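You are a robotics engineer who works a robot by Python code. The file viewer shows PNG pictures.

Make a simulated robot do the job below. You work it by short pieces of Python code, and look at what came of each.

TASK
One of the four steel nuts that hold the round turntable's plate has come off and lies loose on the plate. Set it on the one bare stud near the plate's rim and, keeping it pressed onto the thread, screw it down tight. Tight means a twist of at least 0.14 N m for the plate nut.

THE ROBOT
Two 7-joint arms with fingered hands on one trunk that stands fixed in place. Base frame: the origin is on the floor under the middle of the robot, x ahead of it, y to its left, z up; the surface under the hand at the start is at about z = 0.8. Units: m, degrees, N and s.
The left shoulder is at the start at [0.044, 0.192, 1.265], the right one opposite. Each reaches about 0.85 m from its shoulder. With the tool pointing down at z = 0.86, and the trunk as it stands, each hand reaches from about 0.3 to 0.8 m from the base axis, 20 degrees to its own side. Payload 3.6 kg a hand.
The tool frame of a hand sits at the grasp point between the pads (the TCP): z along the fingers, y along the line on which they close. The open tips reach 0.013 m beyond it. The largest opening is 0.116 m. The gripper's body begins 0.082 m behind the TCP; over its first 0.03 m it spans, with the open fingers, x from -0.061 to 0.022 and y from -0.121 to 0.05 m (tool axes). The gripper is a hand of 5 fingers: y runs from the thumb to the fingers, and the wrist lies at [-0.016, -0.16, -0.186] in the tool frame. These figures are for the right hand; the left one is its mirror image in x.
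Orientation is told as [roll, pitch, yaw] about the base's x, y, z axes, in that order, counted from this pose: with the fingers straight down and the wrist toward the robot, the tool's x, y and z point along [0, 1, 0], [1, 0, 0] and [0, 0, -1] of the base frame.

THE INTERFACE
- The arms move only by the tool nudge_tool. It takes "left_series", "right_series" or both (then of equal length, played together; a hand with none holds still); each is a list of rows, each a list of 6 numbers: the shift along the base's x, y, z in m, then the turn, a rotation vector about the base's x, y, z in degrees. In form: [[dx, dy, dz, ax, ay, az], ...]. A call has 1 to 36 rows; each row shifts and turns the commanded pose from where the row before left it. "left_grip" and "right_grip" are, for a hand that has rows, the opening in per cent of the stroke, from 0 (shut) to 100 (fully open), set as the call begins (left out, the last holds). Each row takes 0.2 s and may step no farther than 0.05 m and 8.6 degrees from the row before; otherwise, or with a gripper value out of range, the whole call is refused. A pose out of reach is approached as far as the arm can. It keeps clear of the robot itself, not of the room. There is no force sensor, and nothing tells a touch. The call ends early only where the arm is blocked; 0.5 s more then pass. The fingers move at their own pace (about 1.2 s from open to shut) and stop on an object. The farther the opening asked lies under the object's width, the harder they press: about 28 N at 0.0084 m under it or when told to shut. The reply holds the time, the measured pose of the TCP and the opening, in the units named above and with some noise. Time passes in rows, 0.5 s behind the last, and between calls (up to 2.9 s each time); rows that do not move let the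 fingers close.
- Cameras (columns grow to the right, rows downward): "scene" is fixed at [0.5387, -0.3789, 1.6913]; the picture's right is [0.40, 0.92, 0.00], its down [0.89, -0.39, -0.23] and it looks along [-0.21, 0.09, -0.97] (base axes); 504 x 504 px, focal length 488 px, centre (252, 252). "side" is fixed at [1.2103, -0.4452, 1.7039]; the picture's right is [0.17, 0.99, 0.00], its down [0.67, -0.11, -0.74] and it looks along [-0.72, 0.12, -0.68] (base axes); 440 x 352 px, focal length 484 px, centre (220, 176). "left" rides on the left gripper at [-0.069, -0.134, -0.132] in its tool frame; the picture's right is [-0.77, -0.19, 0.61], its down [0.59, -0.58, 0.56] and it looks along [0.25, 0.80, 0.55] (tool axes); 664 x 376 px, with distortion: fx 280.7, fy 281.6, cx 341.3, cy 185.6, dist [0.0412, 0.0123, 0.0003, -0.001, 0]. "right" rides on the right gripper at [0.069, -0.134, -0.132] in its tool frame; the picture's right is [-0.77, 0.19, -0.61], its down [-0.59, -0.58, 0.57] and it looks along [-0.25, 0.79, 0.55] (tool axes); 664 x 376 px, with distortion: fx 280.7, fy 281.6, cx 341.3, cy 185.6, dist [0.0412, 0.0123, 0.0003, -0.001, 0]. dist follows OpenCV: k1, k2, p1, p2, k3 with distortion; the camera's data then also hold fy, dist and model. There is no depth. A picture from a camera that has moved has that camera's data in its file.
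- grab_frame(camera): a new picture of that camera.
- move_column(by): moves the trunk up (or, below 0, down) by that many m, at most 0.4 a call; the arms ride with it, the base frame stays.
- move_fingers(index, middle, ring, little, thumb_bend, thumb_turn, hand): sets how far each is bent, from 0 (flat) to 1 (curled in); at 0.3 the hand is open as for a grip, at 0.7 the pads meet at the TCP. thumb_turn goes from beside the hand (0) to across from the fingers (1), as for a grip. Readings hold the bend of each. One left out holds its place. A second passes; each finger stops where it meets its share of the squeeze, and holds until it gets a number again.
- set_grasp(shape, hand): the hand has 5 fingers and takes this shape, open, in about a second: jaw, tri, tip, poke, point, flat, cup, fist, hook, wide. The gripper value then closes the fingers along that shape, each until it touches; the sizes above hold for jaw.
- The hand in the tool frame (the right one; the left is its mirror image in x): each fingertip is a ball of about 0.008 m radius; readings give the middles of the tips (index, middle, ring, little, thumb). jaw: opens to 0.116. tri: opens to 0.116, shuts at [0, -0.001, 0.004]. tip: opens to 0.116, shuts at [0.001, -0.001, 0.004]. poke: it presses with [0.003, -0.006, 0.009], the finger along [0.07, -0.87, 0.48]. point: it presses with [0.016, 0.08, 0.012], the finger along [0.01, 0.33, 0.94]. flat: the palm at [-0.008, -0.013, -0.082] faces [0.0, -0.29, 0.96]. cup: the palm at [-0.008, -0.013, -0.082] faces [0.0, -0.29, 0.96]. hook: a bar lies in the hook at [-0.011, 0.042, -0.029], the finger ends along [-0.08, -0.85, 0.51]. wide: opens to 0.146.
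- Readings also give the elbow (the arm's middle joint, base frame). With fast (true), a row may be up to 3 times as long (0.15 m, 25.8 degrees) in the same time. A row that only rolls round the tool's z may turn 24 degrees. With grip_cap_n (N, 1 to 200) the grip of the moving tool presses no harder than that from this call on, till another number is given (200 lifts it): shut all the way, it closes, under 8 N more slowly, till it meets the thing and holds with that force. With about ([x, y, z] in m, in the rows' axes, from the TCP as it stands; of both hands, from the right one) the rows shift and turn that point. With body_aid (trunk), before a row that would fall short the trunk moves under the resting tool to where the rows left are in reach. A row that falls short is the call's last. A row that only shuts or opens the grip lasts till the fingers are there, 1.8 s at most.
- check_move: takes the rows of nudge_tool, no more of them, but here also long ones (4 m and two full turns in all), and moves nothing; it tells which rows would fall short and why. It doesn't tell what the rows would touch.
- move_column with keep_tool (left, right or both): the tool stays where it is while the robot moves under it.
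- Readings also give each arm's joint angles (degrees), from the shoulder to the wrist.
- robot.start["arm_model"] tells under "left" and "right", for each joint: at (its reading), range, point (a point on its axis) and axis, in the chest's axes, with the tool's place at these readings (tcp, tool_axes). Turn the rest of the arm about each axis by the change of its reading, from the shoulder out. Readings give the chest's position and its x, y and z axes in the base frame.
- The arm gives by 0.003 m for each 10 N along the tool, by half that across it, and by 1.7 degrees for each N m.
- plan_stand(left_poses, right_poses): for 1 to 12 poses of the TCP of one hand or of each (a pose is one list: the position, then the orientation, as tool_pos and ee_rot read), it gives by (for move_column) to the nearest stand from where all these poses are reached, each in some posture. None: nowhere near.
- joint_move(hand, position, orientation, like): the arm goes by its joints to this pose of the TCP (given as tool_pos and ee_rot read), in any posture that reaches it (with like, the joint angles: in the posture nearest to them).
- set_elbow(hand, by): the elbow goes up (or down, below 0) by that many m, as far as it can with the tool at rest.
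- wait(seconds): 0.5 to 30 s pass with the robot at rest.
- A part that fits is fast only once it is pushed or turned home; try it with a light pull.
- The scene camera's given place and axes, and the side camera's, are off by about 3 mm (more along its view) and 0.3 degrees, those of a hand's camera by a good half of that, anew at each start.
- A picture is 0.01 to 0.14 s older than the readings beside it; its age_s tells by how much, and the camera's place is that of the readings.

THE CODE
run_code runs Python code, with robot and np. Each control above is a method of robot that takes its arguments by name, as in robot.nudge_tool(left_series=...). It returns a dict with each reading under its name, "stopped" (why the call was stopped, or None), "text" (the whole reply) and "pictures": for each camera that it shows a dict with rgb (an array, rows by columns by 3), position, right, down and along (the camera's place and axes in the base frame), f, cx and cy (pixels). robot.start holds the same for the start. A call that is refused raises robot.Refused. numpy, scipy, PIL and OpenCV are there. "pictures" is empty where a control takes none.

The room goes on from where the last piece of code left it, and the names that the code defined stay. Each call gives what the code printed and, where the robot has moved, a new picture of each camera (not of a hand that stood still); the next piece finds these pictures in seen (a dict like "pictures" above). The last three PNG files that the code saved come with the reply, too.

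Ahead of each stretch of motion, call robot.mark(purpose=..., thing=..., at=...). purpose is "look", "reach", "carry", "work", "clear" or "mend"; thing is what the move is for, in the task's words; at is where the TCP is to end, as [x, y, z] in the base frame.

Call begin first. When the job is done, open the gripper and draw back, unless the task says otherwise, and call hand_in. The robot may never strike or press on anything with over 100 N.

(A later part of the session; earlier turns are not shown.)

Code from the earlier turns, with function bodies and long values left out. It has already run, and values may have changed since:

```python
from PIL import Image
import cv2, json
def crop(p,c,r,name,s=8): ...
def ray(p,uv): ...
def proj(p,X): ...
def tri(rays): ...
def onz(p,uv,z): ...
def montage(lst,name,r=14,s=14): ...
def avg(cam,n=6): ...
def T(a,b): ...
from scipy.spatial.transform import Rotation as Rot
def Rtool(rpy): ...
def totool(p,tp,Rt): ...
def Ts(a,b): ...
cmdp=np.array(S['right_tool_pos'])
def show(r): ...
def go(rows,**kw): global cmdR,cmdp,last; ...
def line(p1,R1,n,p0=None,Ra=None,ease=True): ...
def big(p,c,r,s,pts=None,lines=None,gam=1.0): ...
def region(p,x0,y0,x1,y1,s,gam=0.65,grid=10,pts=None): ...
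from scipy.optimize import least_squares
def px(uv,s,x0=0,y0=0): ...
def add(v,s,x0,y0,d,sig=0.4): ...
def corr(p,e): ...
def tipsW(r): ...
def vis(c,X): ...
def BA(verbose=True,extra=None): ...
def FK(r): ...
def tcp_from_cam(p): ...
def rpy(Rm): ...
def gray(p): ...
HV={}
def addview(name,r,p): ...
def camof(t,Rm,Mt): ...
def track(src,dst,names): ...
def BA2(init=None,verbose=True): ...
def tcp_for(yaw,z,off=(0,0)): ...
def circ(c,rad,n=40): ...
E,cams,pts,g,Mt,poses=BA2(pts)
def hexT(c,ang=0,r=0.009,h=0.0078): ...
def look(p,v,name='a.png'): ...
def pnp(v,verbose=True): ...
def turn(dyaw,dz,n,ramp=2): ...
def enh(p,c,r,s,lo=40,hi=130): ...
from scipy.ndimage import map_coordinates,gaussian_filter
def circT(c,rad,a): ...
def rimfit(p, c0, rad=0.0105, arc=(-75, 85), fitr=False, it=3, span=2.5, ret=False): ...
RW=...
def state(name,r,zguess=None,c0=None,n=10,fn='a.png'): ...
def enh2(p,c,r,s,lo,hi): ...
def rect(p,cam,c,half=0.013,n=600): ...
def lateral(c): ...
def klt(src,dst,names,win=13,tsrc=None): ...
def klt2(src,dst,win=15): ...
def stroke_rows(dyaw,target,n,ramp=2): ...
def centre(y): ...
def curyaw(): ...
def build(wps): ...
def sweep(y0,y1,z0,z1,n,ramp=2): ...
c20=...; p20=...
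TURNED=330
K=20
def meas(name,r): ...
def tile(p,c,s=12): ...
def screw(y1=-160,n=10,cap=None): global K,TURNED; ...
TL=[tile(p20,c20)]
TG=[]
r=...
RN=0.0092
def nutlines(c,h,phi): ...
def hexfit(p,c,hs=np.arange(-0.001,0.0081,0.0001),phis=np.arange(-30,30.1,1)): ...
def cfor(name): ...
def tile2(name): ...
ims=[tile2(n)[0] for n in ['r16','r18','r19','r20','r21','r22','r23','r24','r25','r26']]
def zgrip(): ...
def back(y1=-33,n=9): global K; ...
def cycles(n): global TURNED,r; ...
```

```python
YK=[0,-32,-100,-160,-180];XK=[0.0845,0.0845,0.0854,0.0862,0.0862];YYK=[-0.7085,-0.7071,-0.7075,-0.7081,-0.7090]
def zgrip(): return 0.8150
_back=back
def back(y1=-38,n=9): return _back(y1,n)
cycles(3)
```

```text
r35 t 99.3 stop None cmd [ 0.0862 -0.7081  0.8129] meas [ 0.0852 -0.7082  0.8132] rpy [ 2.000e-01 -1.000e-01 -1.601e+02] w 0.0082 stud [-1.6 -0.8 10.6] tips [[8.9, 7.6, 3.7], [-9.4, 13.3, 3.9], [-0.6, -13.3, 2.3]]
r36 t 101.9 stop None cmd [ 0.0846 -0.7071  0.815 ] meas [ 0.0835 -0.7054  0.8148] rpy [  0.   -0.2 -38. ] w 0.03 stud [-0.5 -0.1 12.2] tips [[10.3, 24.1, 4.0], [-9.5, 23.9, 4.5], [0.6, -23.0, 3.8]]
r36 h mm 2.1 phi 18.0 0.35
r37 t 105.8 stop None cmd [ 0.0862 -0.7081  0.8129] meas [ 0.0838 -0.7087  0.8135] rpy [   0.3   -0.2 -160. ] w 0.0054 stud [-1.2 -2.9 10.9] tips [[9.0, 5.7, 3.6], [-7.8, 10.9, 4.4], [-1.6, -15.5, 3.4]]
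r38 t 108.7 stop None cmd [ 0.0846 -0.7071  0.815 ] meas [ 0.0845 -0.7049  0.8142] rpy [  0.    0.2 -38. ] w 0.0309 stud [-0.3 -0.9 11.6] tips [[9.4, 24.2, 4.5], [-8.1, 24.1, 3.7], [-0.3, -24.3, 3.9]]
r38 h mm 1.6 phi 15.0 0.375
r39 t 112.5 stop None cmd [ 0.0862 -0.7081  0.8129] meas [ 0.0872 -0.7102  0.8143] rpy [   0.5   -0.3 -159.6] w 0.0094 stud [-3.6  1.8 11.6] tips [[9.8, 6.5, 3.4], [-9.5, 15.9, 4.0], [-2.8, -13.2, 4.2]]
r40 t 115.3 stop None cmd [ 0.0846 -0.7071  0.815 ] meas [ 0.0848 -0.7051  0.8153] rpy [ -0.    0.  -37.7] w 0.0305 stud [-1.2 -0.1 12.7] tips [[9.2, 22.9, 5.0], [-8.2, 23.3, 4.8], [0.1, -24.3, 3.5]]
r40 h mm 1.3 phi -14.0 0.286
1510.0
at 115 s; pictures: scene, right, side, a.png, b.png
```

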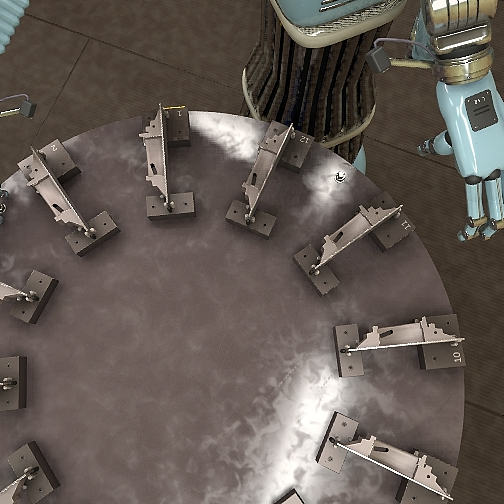

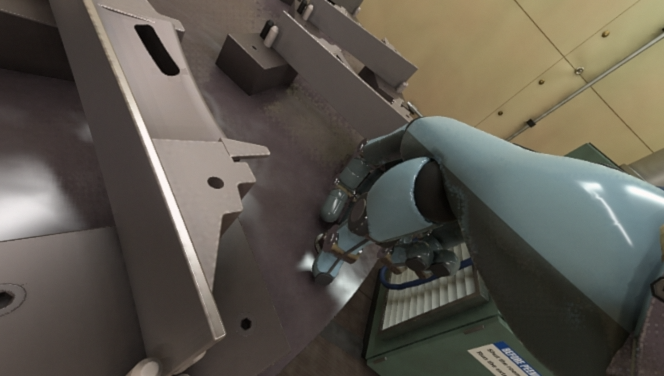

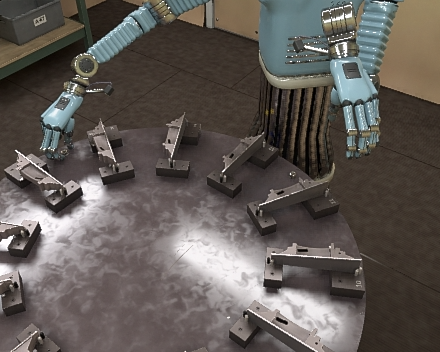

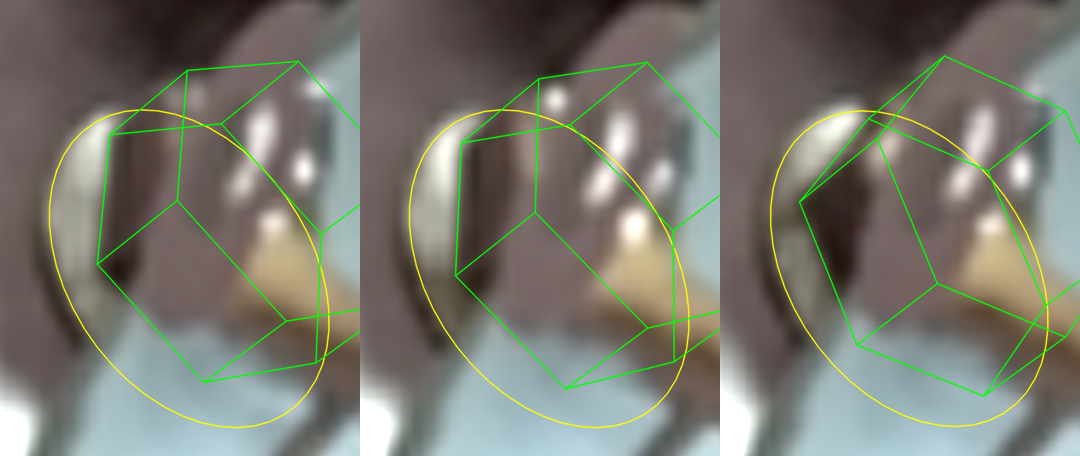

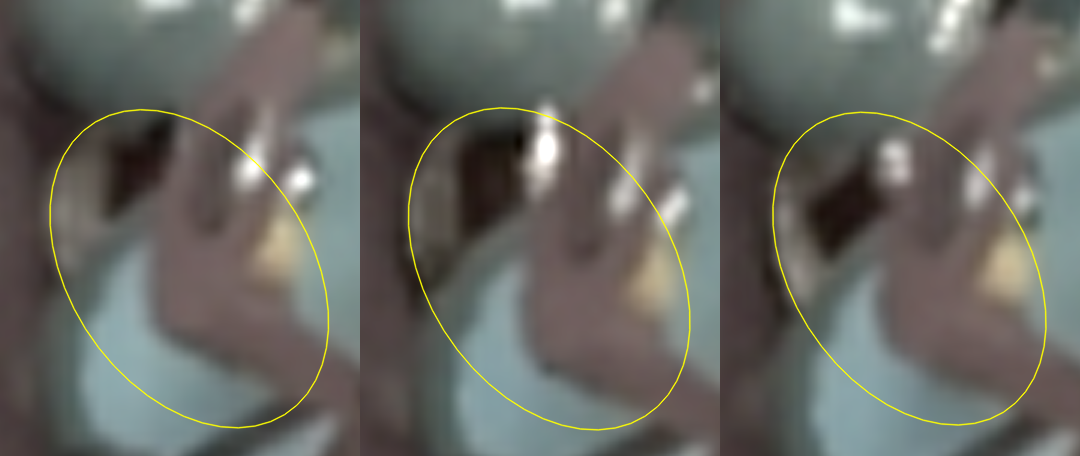

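```python
robot.mark(purpose='work',thing='tighten the plate nut',at=[0.083,-0.706,0.815])
YK=[0,-32,-100,-160,-180];XK=[0.0838,0.0838,0.0846,0.0852,0.0852];YYK=[-0.7080,-0.7080,-0.7077,-0.7077,-0.7085]
rows=build([(-33,0.8153),(-28,0.8153),(-28,0.8153),(-28,0.8153),(-28,0.8153),(-28,0.8143)]+sweep(-28,-68,0.8143,0.8142,8,1))
r=go(rows[:2]);
r=go(rows[2:],right_grip=0,grip_cap_n=28);K+=1;pT,cT=meas('r%d'%K,r);rT=r;show(r)
pT=avg('right',16);addview('r%d'%K,r,pT)
a,h,ph=tile2('r%d'%K);Image.fromarray(np.hstack([tile(pT,cT,24),cv2.resize(a,None,fx=2,fy=2)])).save('a.png')
```

```text
r41 t 119.8 stop None cmd [ 0.0842 -0.7078  0.8142] meas [ 0.0801 -0.7062  0.8144] rpy [  0.1  -0.1 -67.7] w 0.006 stud [ 4.   0.9 11.8] tips [[8.7, 14.4, 5.2], [-10.1, 4.4, 0.7], [-3.8, -11.9, 2.7]]
t 119.8 stopped None
  right_tool_pos [0.0805, -0.706, 0.8151]
  right_ee_rot [0.1, -0.1, -67.7]
  right_gripper_width 0.006
  right_bend [0.66, 0.72, 1.0, 1.0, 0.68, 1.0]
  right_fingertips [[0.0087, 0.0144, 0.0052], [-0.0101, 0.0044, 0.0007], [-0.0254, -0.0257, -0.0642], [-0.0382, -0.027, -0.0719], [-0.0038, -0.0119, 0.0027]]
  right_joint angles [-36.0, 24.4, 48.5, 92.0, 27.2, -39.5, 24.3]
  right_elbow [-0.1536, -0.3258, 1.043]
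  chest position [0.0133, 0.0003, 1.2627]
r41 h mm 1.2 phi 21.0 0.242
at 120 s; pictures: scene, right, side, a.png
```

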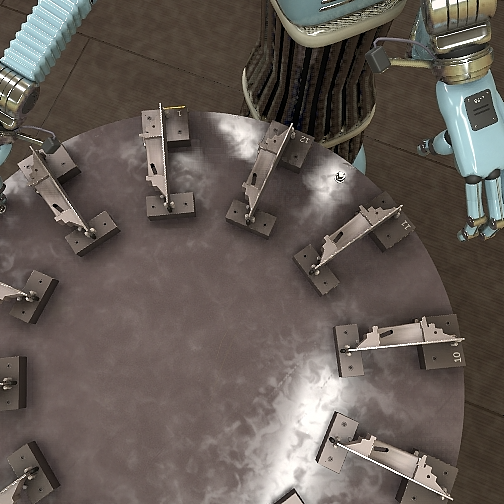

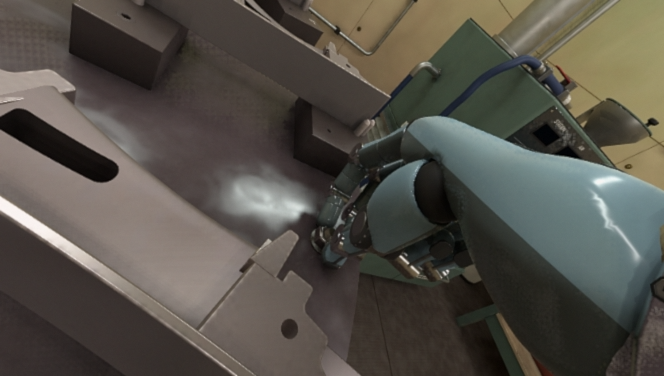

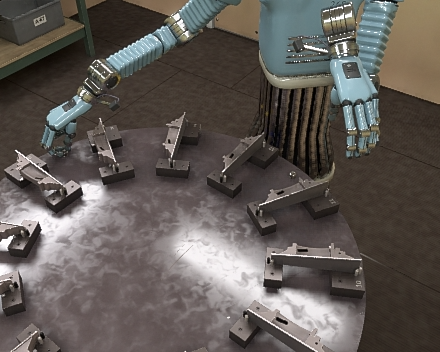

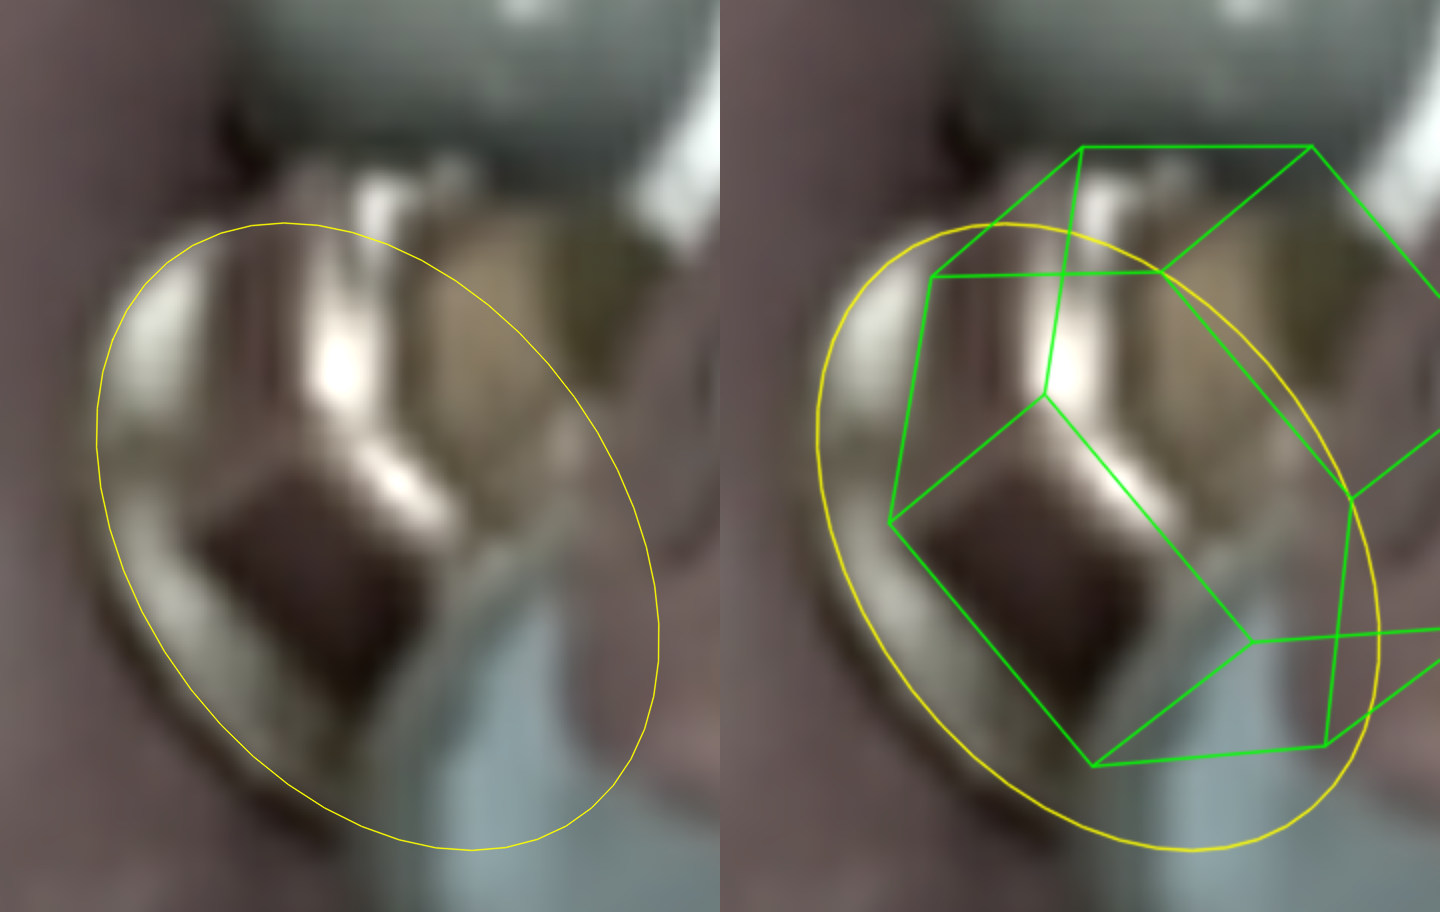

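```python
r=go([[0,0,0.0005,0,0,0],[0,0,0.0005,0,0,0],[0]*6],right_grip=30);K+=1;pU,cU=meas('r%d'%K,r);rU=r;show(r)
pU=avg('right',16);addview('r%d'%K,r,pU)
def relrot(pa,pb,mask_poly,depth):
    # rotation of the tool between two frames, from far features; the small shift is taken from the readings
    ga,gb=gray(pa),gray(pb);m=np.zeros_like(ga);cv2.fillPoly(m,[np.array(mask_poly,np.int32)],255)
    a=cv2.goodFeaturesToTrack(ga,80,0.02,6,mask=m)[:,0]
    b,st_,er=cv2.calcOpticalFlowPyrLK(ga,gb,a,None,winSize=(15,15),maxLevel=2,criteria=(3,50,0.001))
    k=st_[:,0]==1;return a[k],b[k]
a,b=relrot(pT,pU,[(320,5),(660,5),(660,170),(560,140),(420,105),(390,85)],1.5)
print(len(a),np.median(b-a,0),np.std(b-a,0))
da=np.array([ray(Mt,u)[1] for u in a]);db=np.array([ray(Mt,u)[1] for u in b])
Ra=HV['r41'][1];dt=Ra.T@(HV['r42'][0]-HV['r41'][0]);print('shift tool',dt.round(4),'stud moved',(cU-cT).round(4))
for D in [0.8,1.2,2.0,50]:
    def res(w):
        Rr=Rot.from_rotvec(w).as_matrix();X=Mt['position']+da*D;Xb=(X-dt)@Rr
        return (proj(Mt,Xb)-b).ravel()
    s=least_squares(res,np.zeros(3),loss='soft_l1',f_scale=0.2);print(D,np.degrees(s.x).round(3),np.sqrt(np.mean(s.fun**2)).round(2))
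im=pT['rgb'].copy()
for u,v in zip(a,b):cv2.line(im,tuple(np.int32(u)),tuple(np.int32(u+(v-u)*5)),(255,0,0),1)
Image.fromarray(cv2.resize(im,None,fx=2,fy=2)).save('b.png')
a_,h,ph=tile2('r%d'%K);Image.fromarray(np.hstack([tile(pU,cU,24),cv2.resize(a_,None,fx=2,fy=2)])).save('a.png')
```

```text
r42 t 122.0 stop None cmd [ 0.0842 -0.7078  0.8152] meas [ 0.0834 -0.7055  0.8151] rpy [  0.3  -0.  -67.9] w 0.0347 stud [ 0.5 -0.4 12.5] tips [[9.5, 25.4, 4.8], [-9.6, 25.5, 3.3], [0.8, -26.1, 3.8]]
t 122.0 stopped None
  right_tool_pos [0.0832, -0.7057, 0.8154]
  right_ee_rot [0.3, 0.0, -67.9]
  right_gripper_width 0.0347
  right_bend [0.58, 0.58, 0.95, 0.96, 0.58, 1.0]
  right_fingertips [[0.0095, 0.0254, 0.0048], [-0.0096, 0.0255, 0.0033], [-0.0248, -0.0255, -0.0508], [-0.0362, -0.0284, -0.0605], [0.0008, -0.0261, 0.0038]]
  right_joint angles [-35.6, 24.2, 48.7, 92.4, 26.9, -40.2, 24.5]
  right_elbow [-0.1502, -0.3237, 1.0404]
  chest position [0.0148, -0.0002, 1.2633]
68 [ 0.62823486 -0.2823944 ] [0.3751283  0.31394577]
shift tool [ 0.0028  0.0004 -0.0007] stud moved [-0.0035 -0.0012  0.0008]
0.8 [0.116 0.132 0.199] 0.32
1.2 [0.088 0.112 0.117] 0.31
2.0 [0.07  0.097 0.06 ] 0.31
50 [ 0.047  0.076 -0.014] 0.31
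r42 h mm 1.5 phi 17.0 0.347
at 122 s; pictures: scene, right, side, b.png, a.png
```

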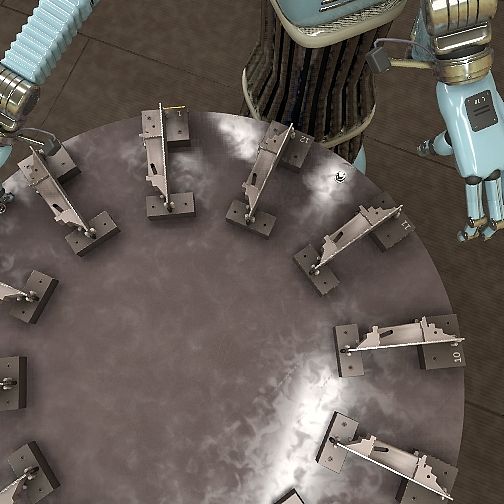

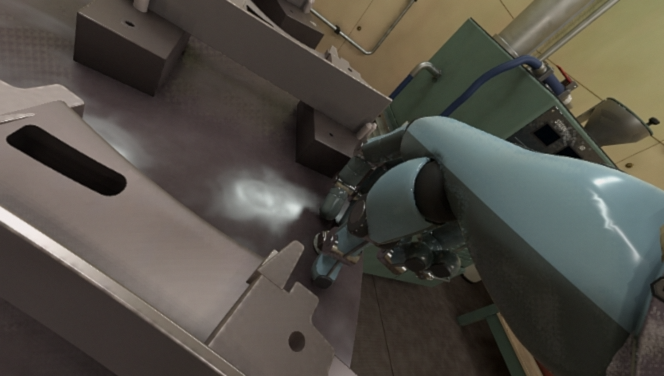

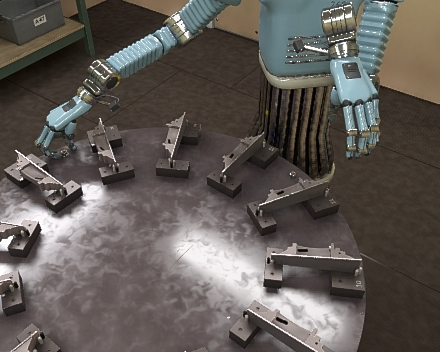

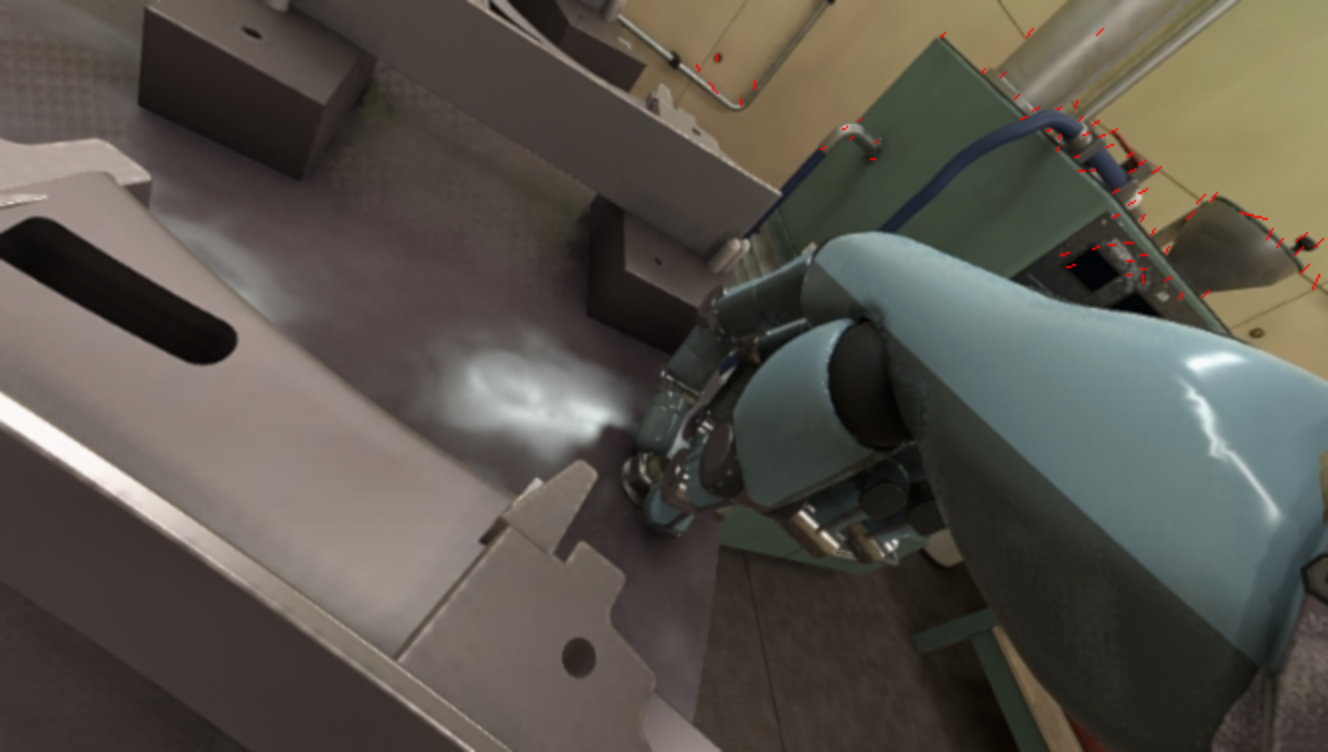

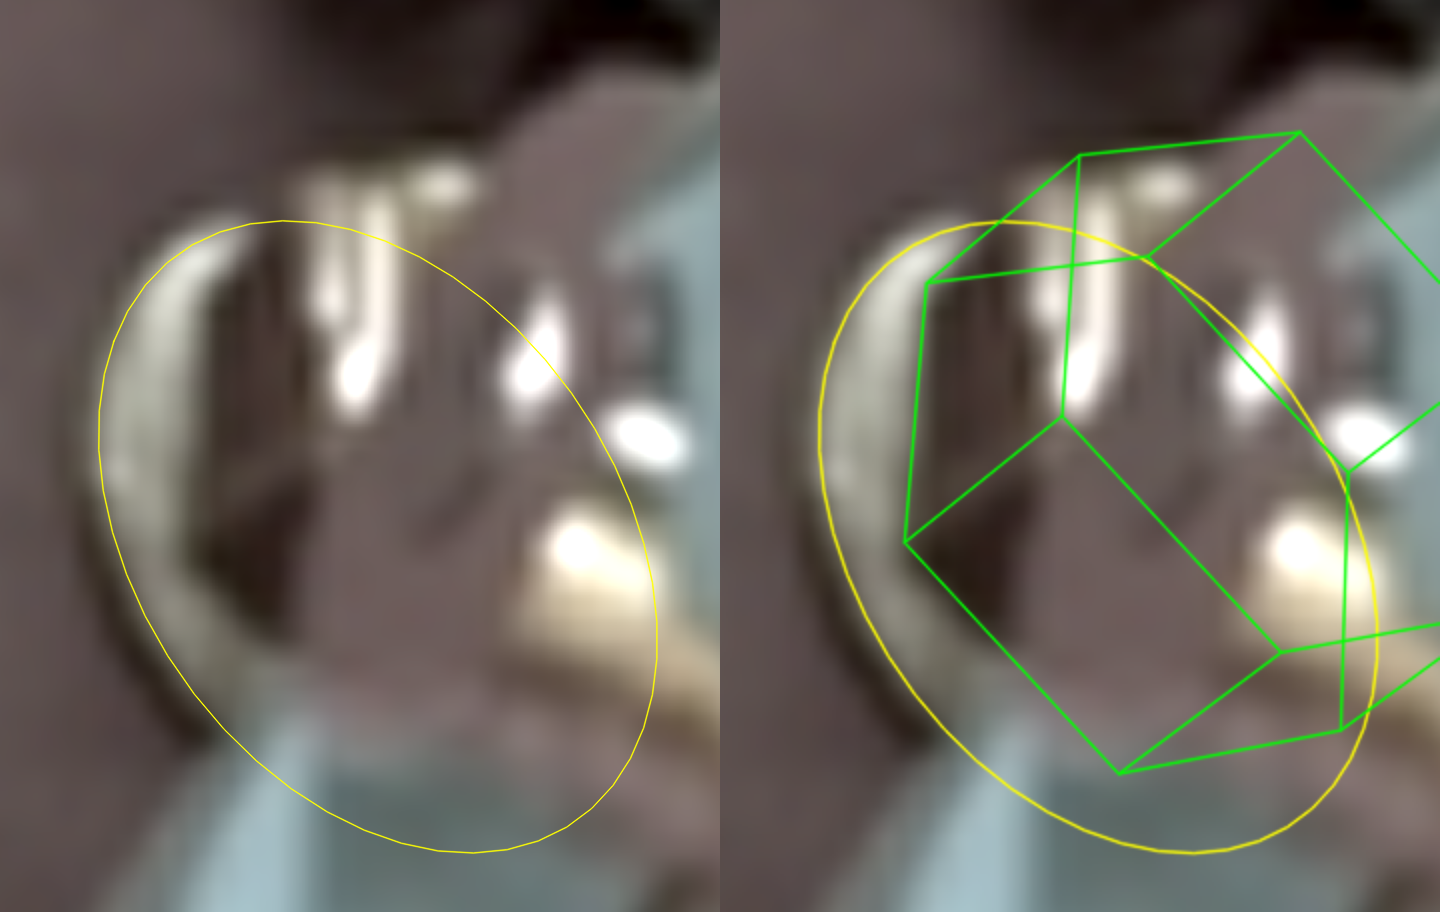

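```python
for rr in [rT,rU]:print(rr['chest axes'],rr['chest position'])
handmask=np.full((376,664),255,np.uint8)
cv2.fillPoly(handmask,[np.array([(300,225),(318,180),(345,138),(410,105),(470,115),(560,145),(664,170),(664,376),(520,376),(470,300),(300,300)],np.int32)],0)
sift=cv2.SIFT_create(contrastThreshold=0.012)
def feats(p):
    g_=cv2.resize(gray(p),None,fx=2,fy=2,interpolation=cv2.INTER_CUBIC);k,d=sift.detectAndCompute(g_,cv2.resize(handmask,None,fx=2,fy=2))
    return np.array([q.pt for q in k])/2-0.25,d
def cloud(ref,others):
    U,D=feats(HV[ref][2]);c0=camof(*HV[ref][:2],Mt);out={}
    for o in others:
        U2,D2=feats(HV[o][2]);c1=camof(*HV[o][:2],Mt)
        for m,n_ in cv2.BFMatcher().knnMatch(D,D2,k=2):
            if m.distance<0.75*n_.distance: out.setdefault(m.queryIdx,[]).append(ray(c1,U2[m.trainIdx]))
    res_=[]
    for i,rs_ in out.items():
        r0_=ray(c0,U[i]);X,e=tri([r0_]+rs_);dd=(X-r0_[0])@r0_[1]
        if 0.05<dd<6 and max(e)/dd<0.004:res_.append((U[i],r0_[0]+dd*r0_[1],dd))
    return res_
CL=cloud('r42',['r40','r38','r36','r26','r24'])
print(len(CL),np.sort([round(c[2],2) for c in CL]))
def relpose(CL,ref,p,verbose=True):
    a=np.array([c[0] for c in CL],np.float32);X=np.array([c[1] for c in CL])
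    b,st_,er=cv2.calcOpticalFlowPyrLK(gray(HV[ref][2]),gray(p),a,None,winSize=(13,13),maxLevel=2,criteria=(3,50,0.001))
    k=st_[:,0]==1;t,Rm=HV[ref][:2];Xt=(X[k]-t)@Rm
    def res(e):return (proj(Mt,(Xt-e[:3])@Rot.from_rotvec(e[3:]).as_matrix())-b[k]).ravel()
    s=least_squares(res,np.zeros(6),x_scale=1e-3,loss='soft_l1',f_scale=0.2)
    sd_=np.sqrt(np.diag(np.linalg.inv(s.jac.T@s.jac)))*0.25
    if verbose:print('shift mm',(s.x[:3]*1000).round(2),'rot deg',np.degrees(s.x[3:]).round(3),'sd',np.degrees(sd_[3:]).round(3),'med res',np.median(np.abs(s.fun)).round(2))
    return s.x
relpose(CL,'r42',pT)
print(rpy(HV['r41'][1]),rpy(HV['r42'][1]))
print([(k,round(rpy(HV[k][1])[2],2)) for k in HV if int(k[1:])>=20])
```

```text
[[0.9989, -0.0012, -0.0473], [0.0012, 1.0, -0.0002], [0.0473, 0.0001, 0.9989]] [0.0133, 0.0003, 1.2627]
[[0.9988, -0.0004, -0.0481], [0.0004, 1.0, 0.0003], [0.0481, -0.0003, 0.9988]] [0.0148, -0.0002, 1.2633]
22 [0.09 0.12 0.12 0.13 0.21 0.23 0.23 0.23 0.23 0.23 0.24 0.26 0.55 0.61
 1.22 1.22 1.23 1.25 1.25 1.25 1.27 2.27]
shift mm [-3.53 -0.7   1.28] rot deg [-0.109 -0.145 -0.183] sd [0.024 0.052 0.018] med res 0.17
[ 6.06649721e-02 -1.49919410e-01 -6.76882200e+01] [ 2.51167989e-01 -3.02588805e-02 -6.78665266e+01]
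[('r20', np.float64(-59.92)), ('r21', np.float64(-160.01)), ('r22', np.float64(-39.89)), ('r23', np.float64(-159.94)), ('r24', np.float64(-39.93)), ('r25', np.float64(-159.62)), ('r26', np.float64(-40.01)), ('r27', np.float64(-160.16)), ('r28', np.float64(-33.03)), ('r29', np.float64(-159.83)), ('r30', np.float64(-32.76)), ('r31', np.float64(-159.71)), ('r32', np.float64(-32.77)), ('r33', np.float64(-160.28)), ('r34', np.float64(-32.8)), ('r35', np.float64(-160.1)), ('r36', np.float64(-37.97)), ('r37', np.float64(-160.02)), ('r38', np.float64(-37.97)), ('r39', np.float64(-159.55)), ('r40', np.float64(-37.7)), ('r41', np.float64(-67.69)), ('r42', np.float64(-67.87))]
at 122 s; pictures: none, as the robot has not moved
```

```python
def step(wps,**kw):
    global K,r
    r=go(build(wps),**kw);K+=1;name='r%d'%K
    p,c=meas(name,r);p=avg('right',12);addview(name,r,p)
    c=rimfit(p,c,rad=RW,arc=(-60,35),span=2.0)[0]
    h,ph,sc_=hexfit(p,c,hs=np.arange(0.0009,0.0018,0.0002),phis=np.arange(-30,30,1.));y=rpy(HV[name][1])[2]
    ca=np.degrees(r['chest axes'][0][1])
    print('  lag',round(y-curyaw(),2),'chest yaw',round(ca,3),'phi',ph,'h',round(h*1e3,1),'nut angle CW mod 60',round((ph-y)%60,1),'score',round(sc_,2))
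    a=tile(p,c,20);cc=proj(Mt,c)[0];b=a.copy();B,Tp=nutlines(c,h,ph)
    for X in [B,Tp]+[np.array([B[i],Tp[i]]) for i in range(6)]:
        cv2.polylines(b,[np.round((proj(Mt,X)-[cc[0]-16,cc[1]-22])*20*16).astype(np.int32)],False,(0,255,0),1,cv2.LINE_AA,4)
    Image.fromarray(np.hstack([a,b])).save('a.png');return p,c
print('before',(17+67.9)%60,(-14+37.7)%60)
p,c=step([(-68,0.8141)]*5+sweep(-68,-108,0.8138,0.8136,8,1),right_grip=0,grip_cap_n=200)
```

```text
before 24.900000000000006 23.700000000000003
r43 t 124.9 stop None cmd [ 0.0847 -0.7077  0.8136] meas [ 0.0882 -0.7068  0.8151] rpy [   0.4   -0.2 -107.4] w 0.0063 stud [-3.4  0.4 12.5] tips [[9.7, 4.2, 4.3], [-10.0, 13.2, 5.0], [-3.1, -14.7, 2.1]]
  lag 0.56 chest yaw 0.011 phi -24.0 h 1.5 nut angle CW mod 60 23.4 score 0.19
at 125 s; pictures: scene, right, side, a.png
```

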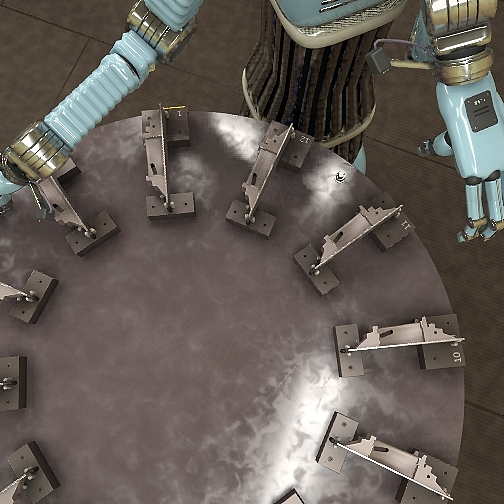

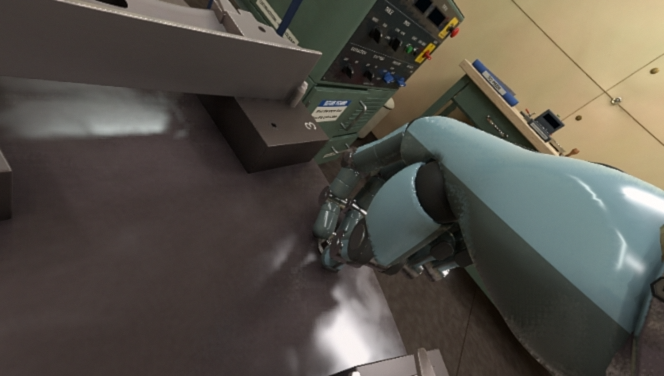

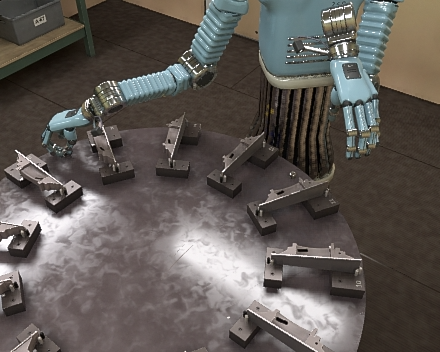

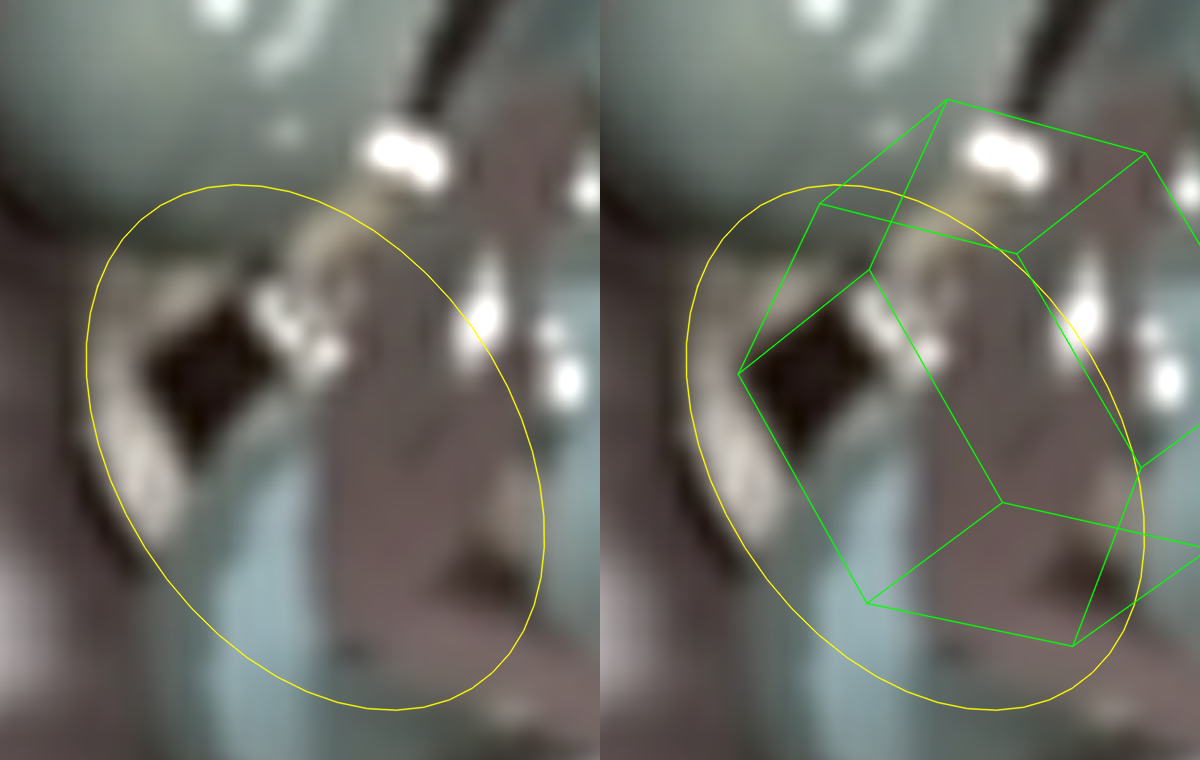

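```python
pA,rA=p,r
p,c=step(sweep(-108,-120,0.8136,0.8136,3,1));pB,rB=p,r
```

```text
r44 t 126.0 stop None cmd [ 0.0848 -0.7077  0.8136] meas [ 0.0887 -0.708   0.8163] rpy [-1.000e-01 -1.000e-01 -1.196e+02] w 0.0052 stud [-3.3 -0.3 13.7] tips [[9.1, 1.2, 3.0], [-8.8, 14.5, 6.1], [3.7, -9.5, 1.7]]
  lag 0.41 chest yaw 0.017 phi 1.0 h 0.9 nut angle CW mod 60 0.6 score -0.03
at 126 s; pictures: scene, right, side, a.png
```

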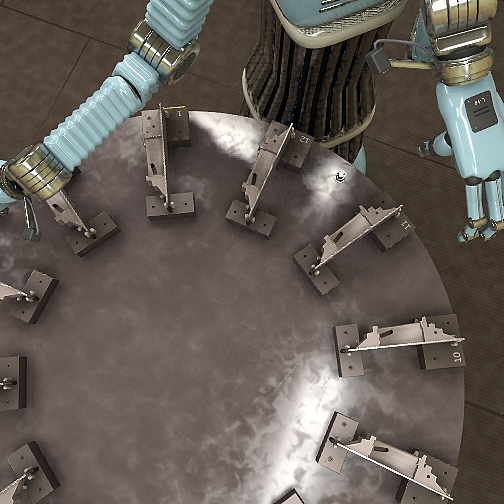

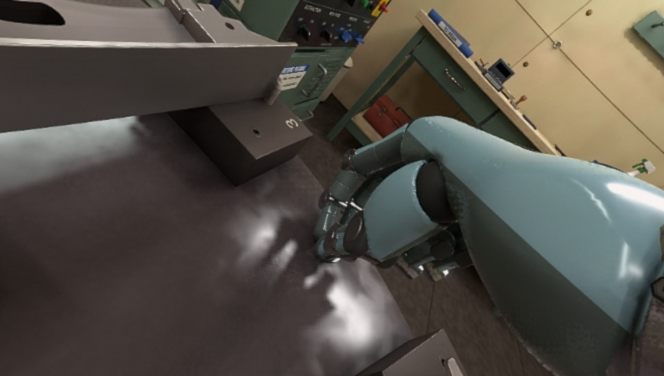

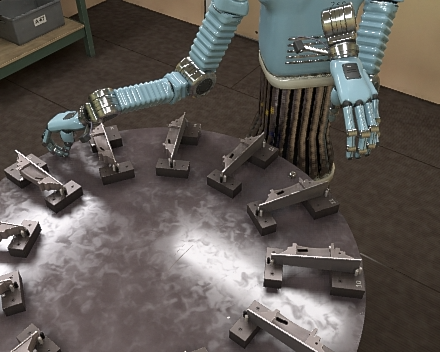

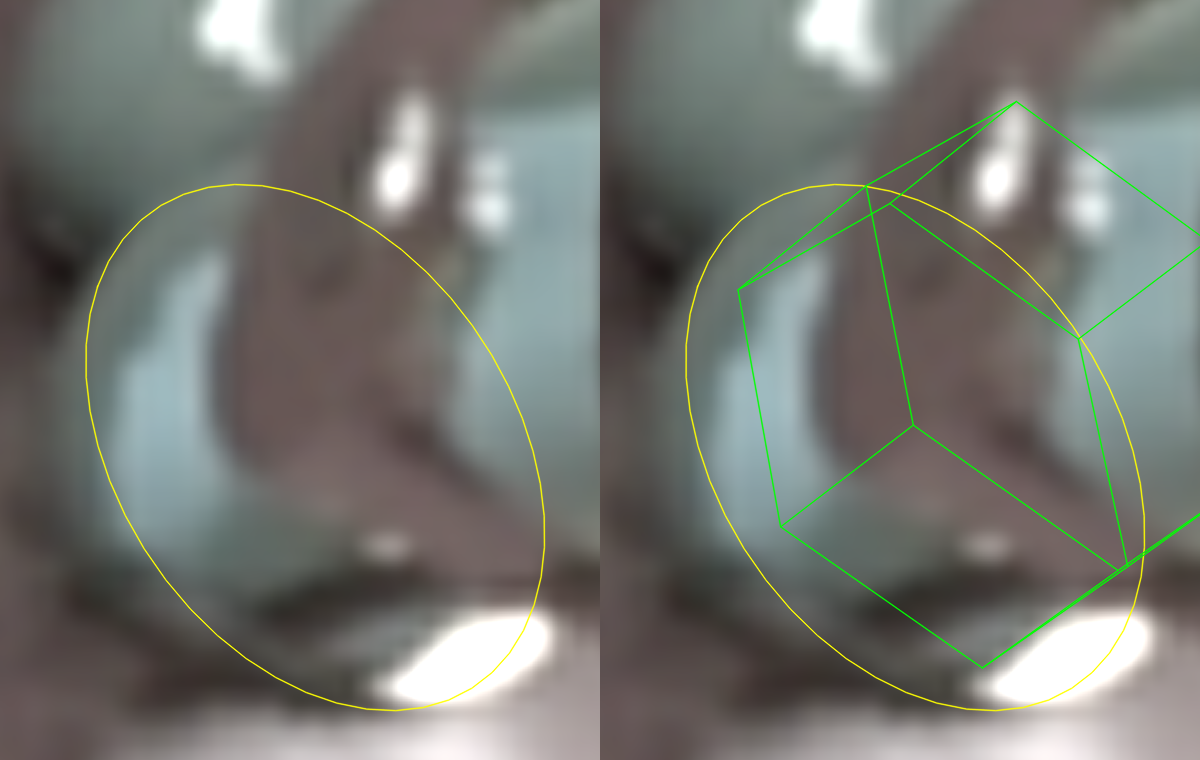

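```python
p,c=step([(-120,0.8146),(-120,0.8156),(-120,0.8156)],right_grip=30);pC,rC=p,r
def yawrel(ref,p,others):
    CL=cloud(ref,others);print(len(CL),np.sort([round(c[2],2) for c in CL]));return relpose(CL,ref,p)
yawrel('r45',pB,['r43']);
for k in ['r41','r42','r43','r44','r45']:print(k,HV[k][0].round(4),rpy(HV[k][1]).round(2))
```

```text
r45 t 127.2 stop None cmd [ 0.0848 -0.7077  0.8156] meas [ 0.0823 -0.7057  0.8144] rpy [-1.0e-01  1.0e-01 -1.2e+02] w 0.032 stud [ 2.5 -2.  11.8] tips [[8.3, 29.4, 3.3], [-9.9, 26.4, 4.4], [0.7, -27.8, 4.5]]
  lag -0.0 chest yaw -0.155 phi 26.0 h 1.5 nut angle CW mod 60 26.0 score 0.44
153 [0.15 0.15 0.17 0.17 0.18 0.18 0.18 0.19 0.19 0.19 0.19 0.21 0.21 0.22
 0.22 0.22 0.52 0.61 0.81 0.86 0.88 0.89 0.9  0.91 0.91 0.92 0.93 0.93
 0.97 0.98 0.99 1.   1.02 1.02 1.03 1.06 1.07 1.08 1.08 1.08 1.08 1.11
 1.12 1.12 1.13 1.14 1.14 1.15 1.15 1.15 1.16 1.16 1.19 1.21 1.21 1.22
 1.23 1.23 1.25 1.27 1.28 1.3  1.3  1.3  1.32 1.32 1.32 1.36 1.36 1.37
 1.37 1.37 1.4  1.4  1.41 1.42 1.42 1.43 1.43 1.46 1.46 1.49 1.52 1.54
 1.54 1.59 1.59 1.6  1.6  1.6  1.6  1.61 1.61 1.62 1.62 1.62 1.63 1.63
 1.63 1.64 1.65 1.65 1.65 1.65 1.66 1.66 1.66 1.66 1.66 1.67 1.68 1.68
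 1.69 1.7  1.71 1.71 1.71 1.72 1.72 1.75 1.76 1.76 1.76 1.77 1.82 1.84
 1.85 1.86 1.88 1.88 1.89 1.89 1.9  1.91 1.92 1.95 1.96 1.96 1.96 1.97
 2.08 2.15 2.2  2.22 2.22 2.26 2.28 2.29 2.3  2.34 2.34 2.54 2.54]
shift mm [ 6.1  -1.   -0.16] rot deg [-0.059  0.056 -0.378] sd [0.007 0.017 0.006] med res 0.08
r41 [ 0.0804 -0.7061  0.8145] [ 6.000e-02 -1.500e-01 -6.769e+01]
r42 [ 0.0832 -0.7054  0.8152] [ 2.500e-01 -3.000e-02 -6.787e+01]
r43 [ 0.0888 -0.7072  0.8148] [   0.4    -0.16 -107.44]
r44 [ 0.0884 -0.7085  0.8158] [-5.0000e-02 -9.0000e-02 -1.1959e+02]
r45 [ 0.0825 -0.706   0.8146] [-9.0e-02  1.2e-01 -1.2e+02]
at 127 s; pictures: scene, right, side, a.png
```

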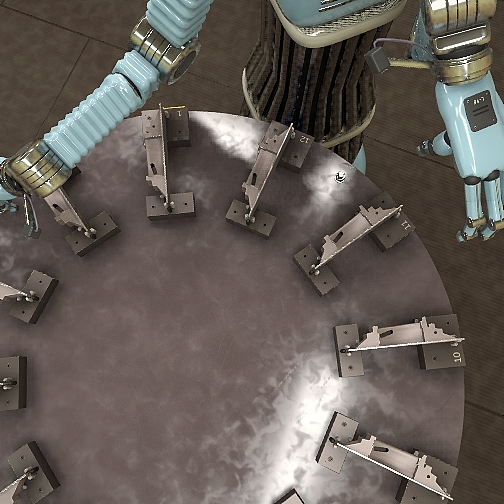

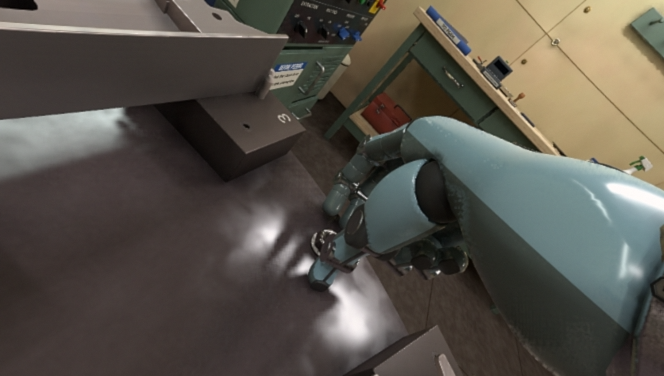

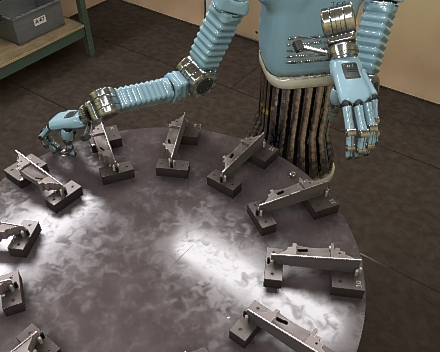

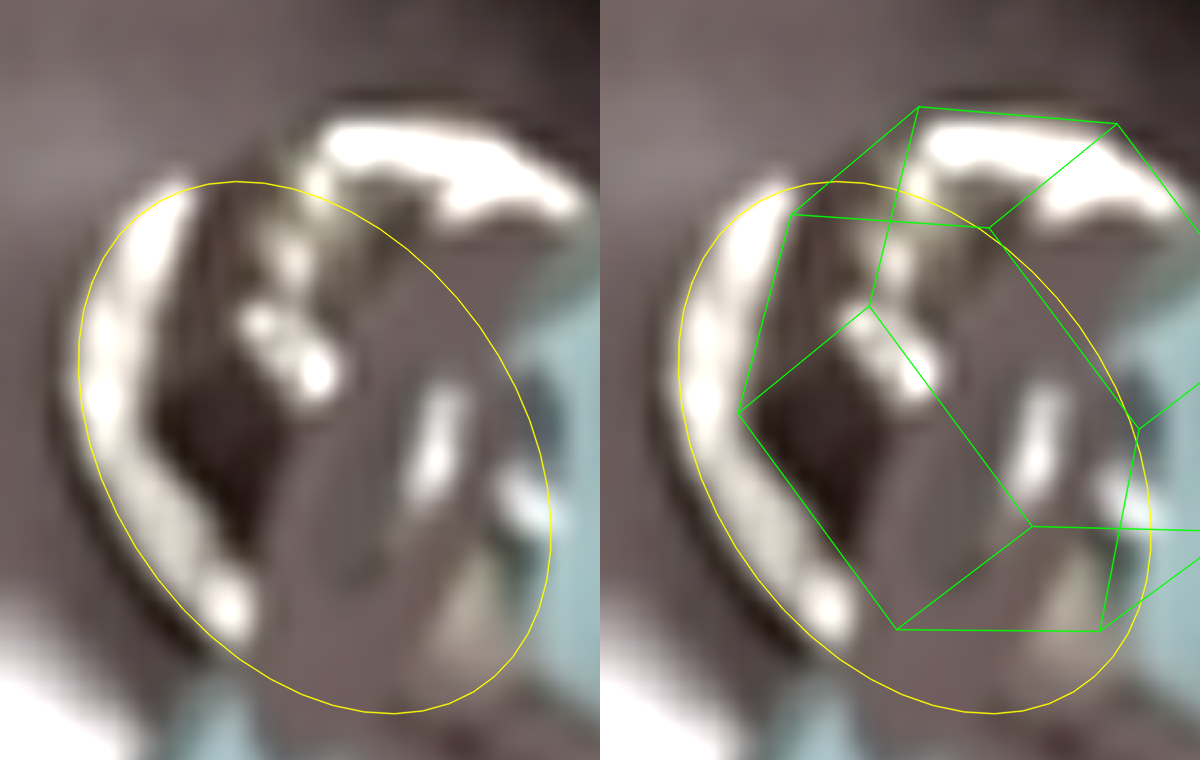

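```python
SW=np.array([0.0862,-0.7072])   # stud in command coordinates
def centre(y):
    o=Rtool([0,0,y])@np.array([0.0040,-0.0003,0]);return SW-o[:2]
p,c=step(sweep(-120,-91,0.8156,0.8148,4,1))
```

```text
r46 t 128.4 stop None cmd [ 0.0822 -0.7074  0.8148] meas [ 0.0827 -0.705   0.8138] rpy [ -0.2  -0.3 -90.8] w 0.0353 stud [ 2.6 -1.2 11.2] tips [[10.6, 25.3, 4.4], [-10.6, 26.1, 3.9], [0.0, -25.9, 3.7]]
  lag 0.2 chest yaw 0.011 phi -5.0 h 1.5 nut angle CW mod 60 25.8 score 0.17
at 128 s; pictures: scene, right, side, a.png
```

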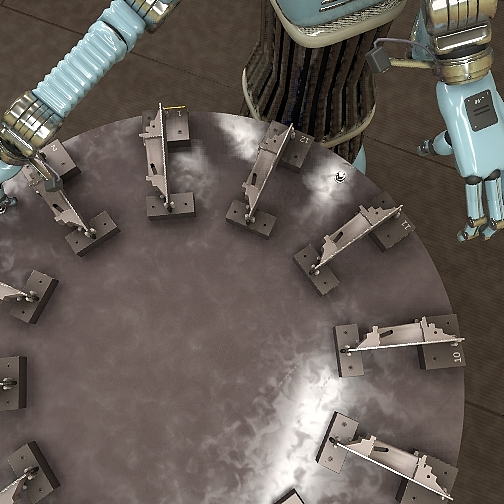

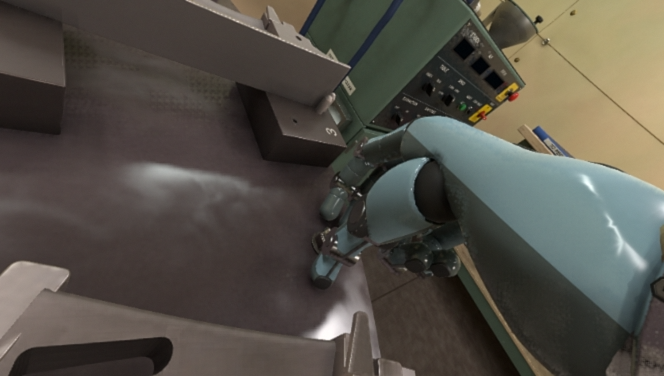

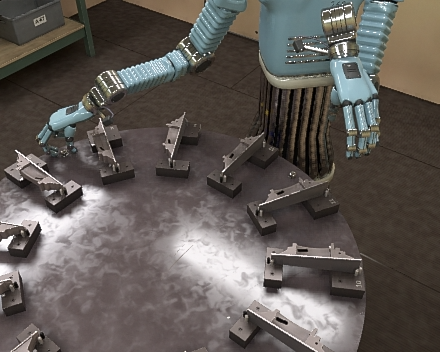

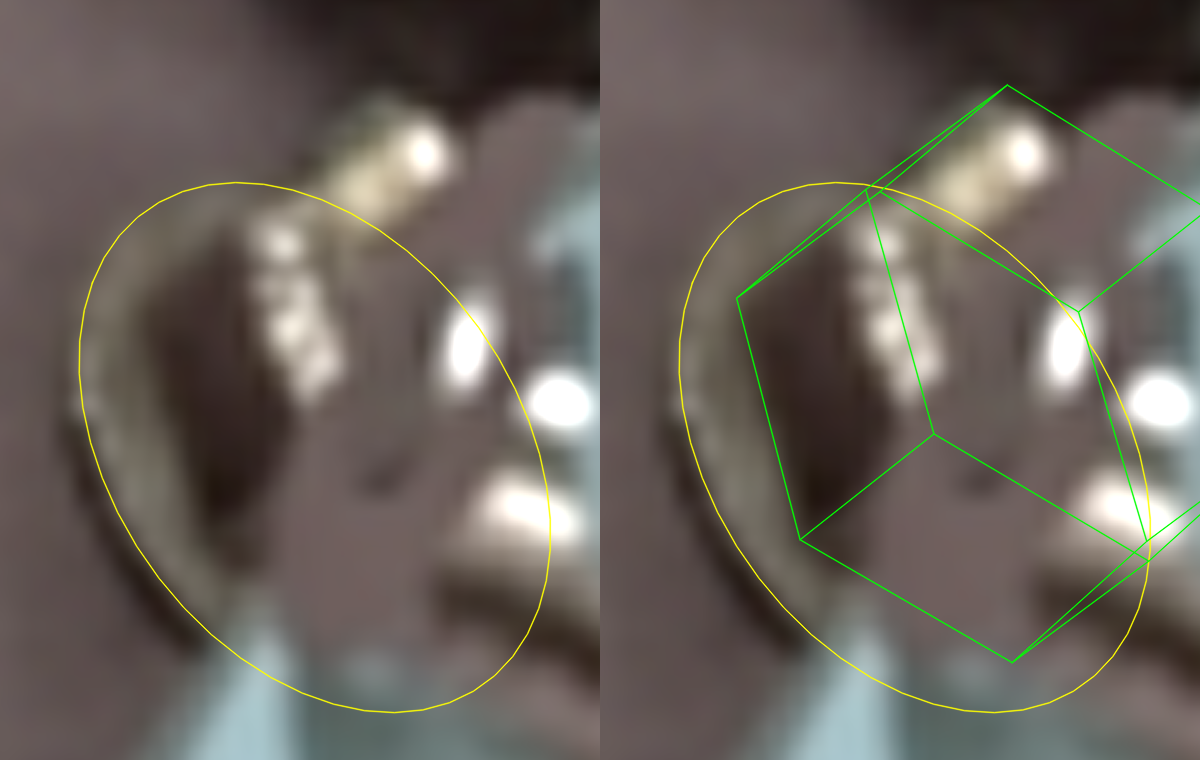

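```python
p,c=step([(-91,0.8148)]*4+sweep(-91,-129,0.8142,0.8138,8,1),right_grip=0);pD,rD=p,r
```

```text
r47 t 131.9 stop None cmd [ 0.0829 -0.7049  0.8138] meas [ 0.0827 -0.7021  0.8127] rpy [ 1.000e-01 -4.000e-01 -1.285e+02] w 0.0084 stud [ 4.3  0.5 10.2] tips [[10.0, 14.0, 5.5], [-10.4, 3.5, 1.3], [-4.0, -9.3, 2.6]]
  lag 0.45 chest yaw 0.017 phi 20.0 h 1.3 nut angle CW mod 60 28.5 score 0.27
at 132 s; pictures: scene, right, side, a.png
```

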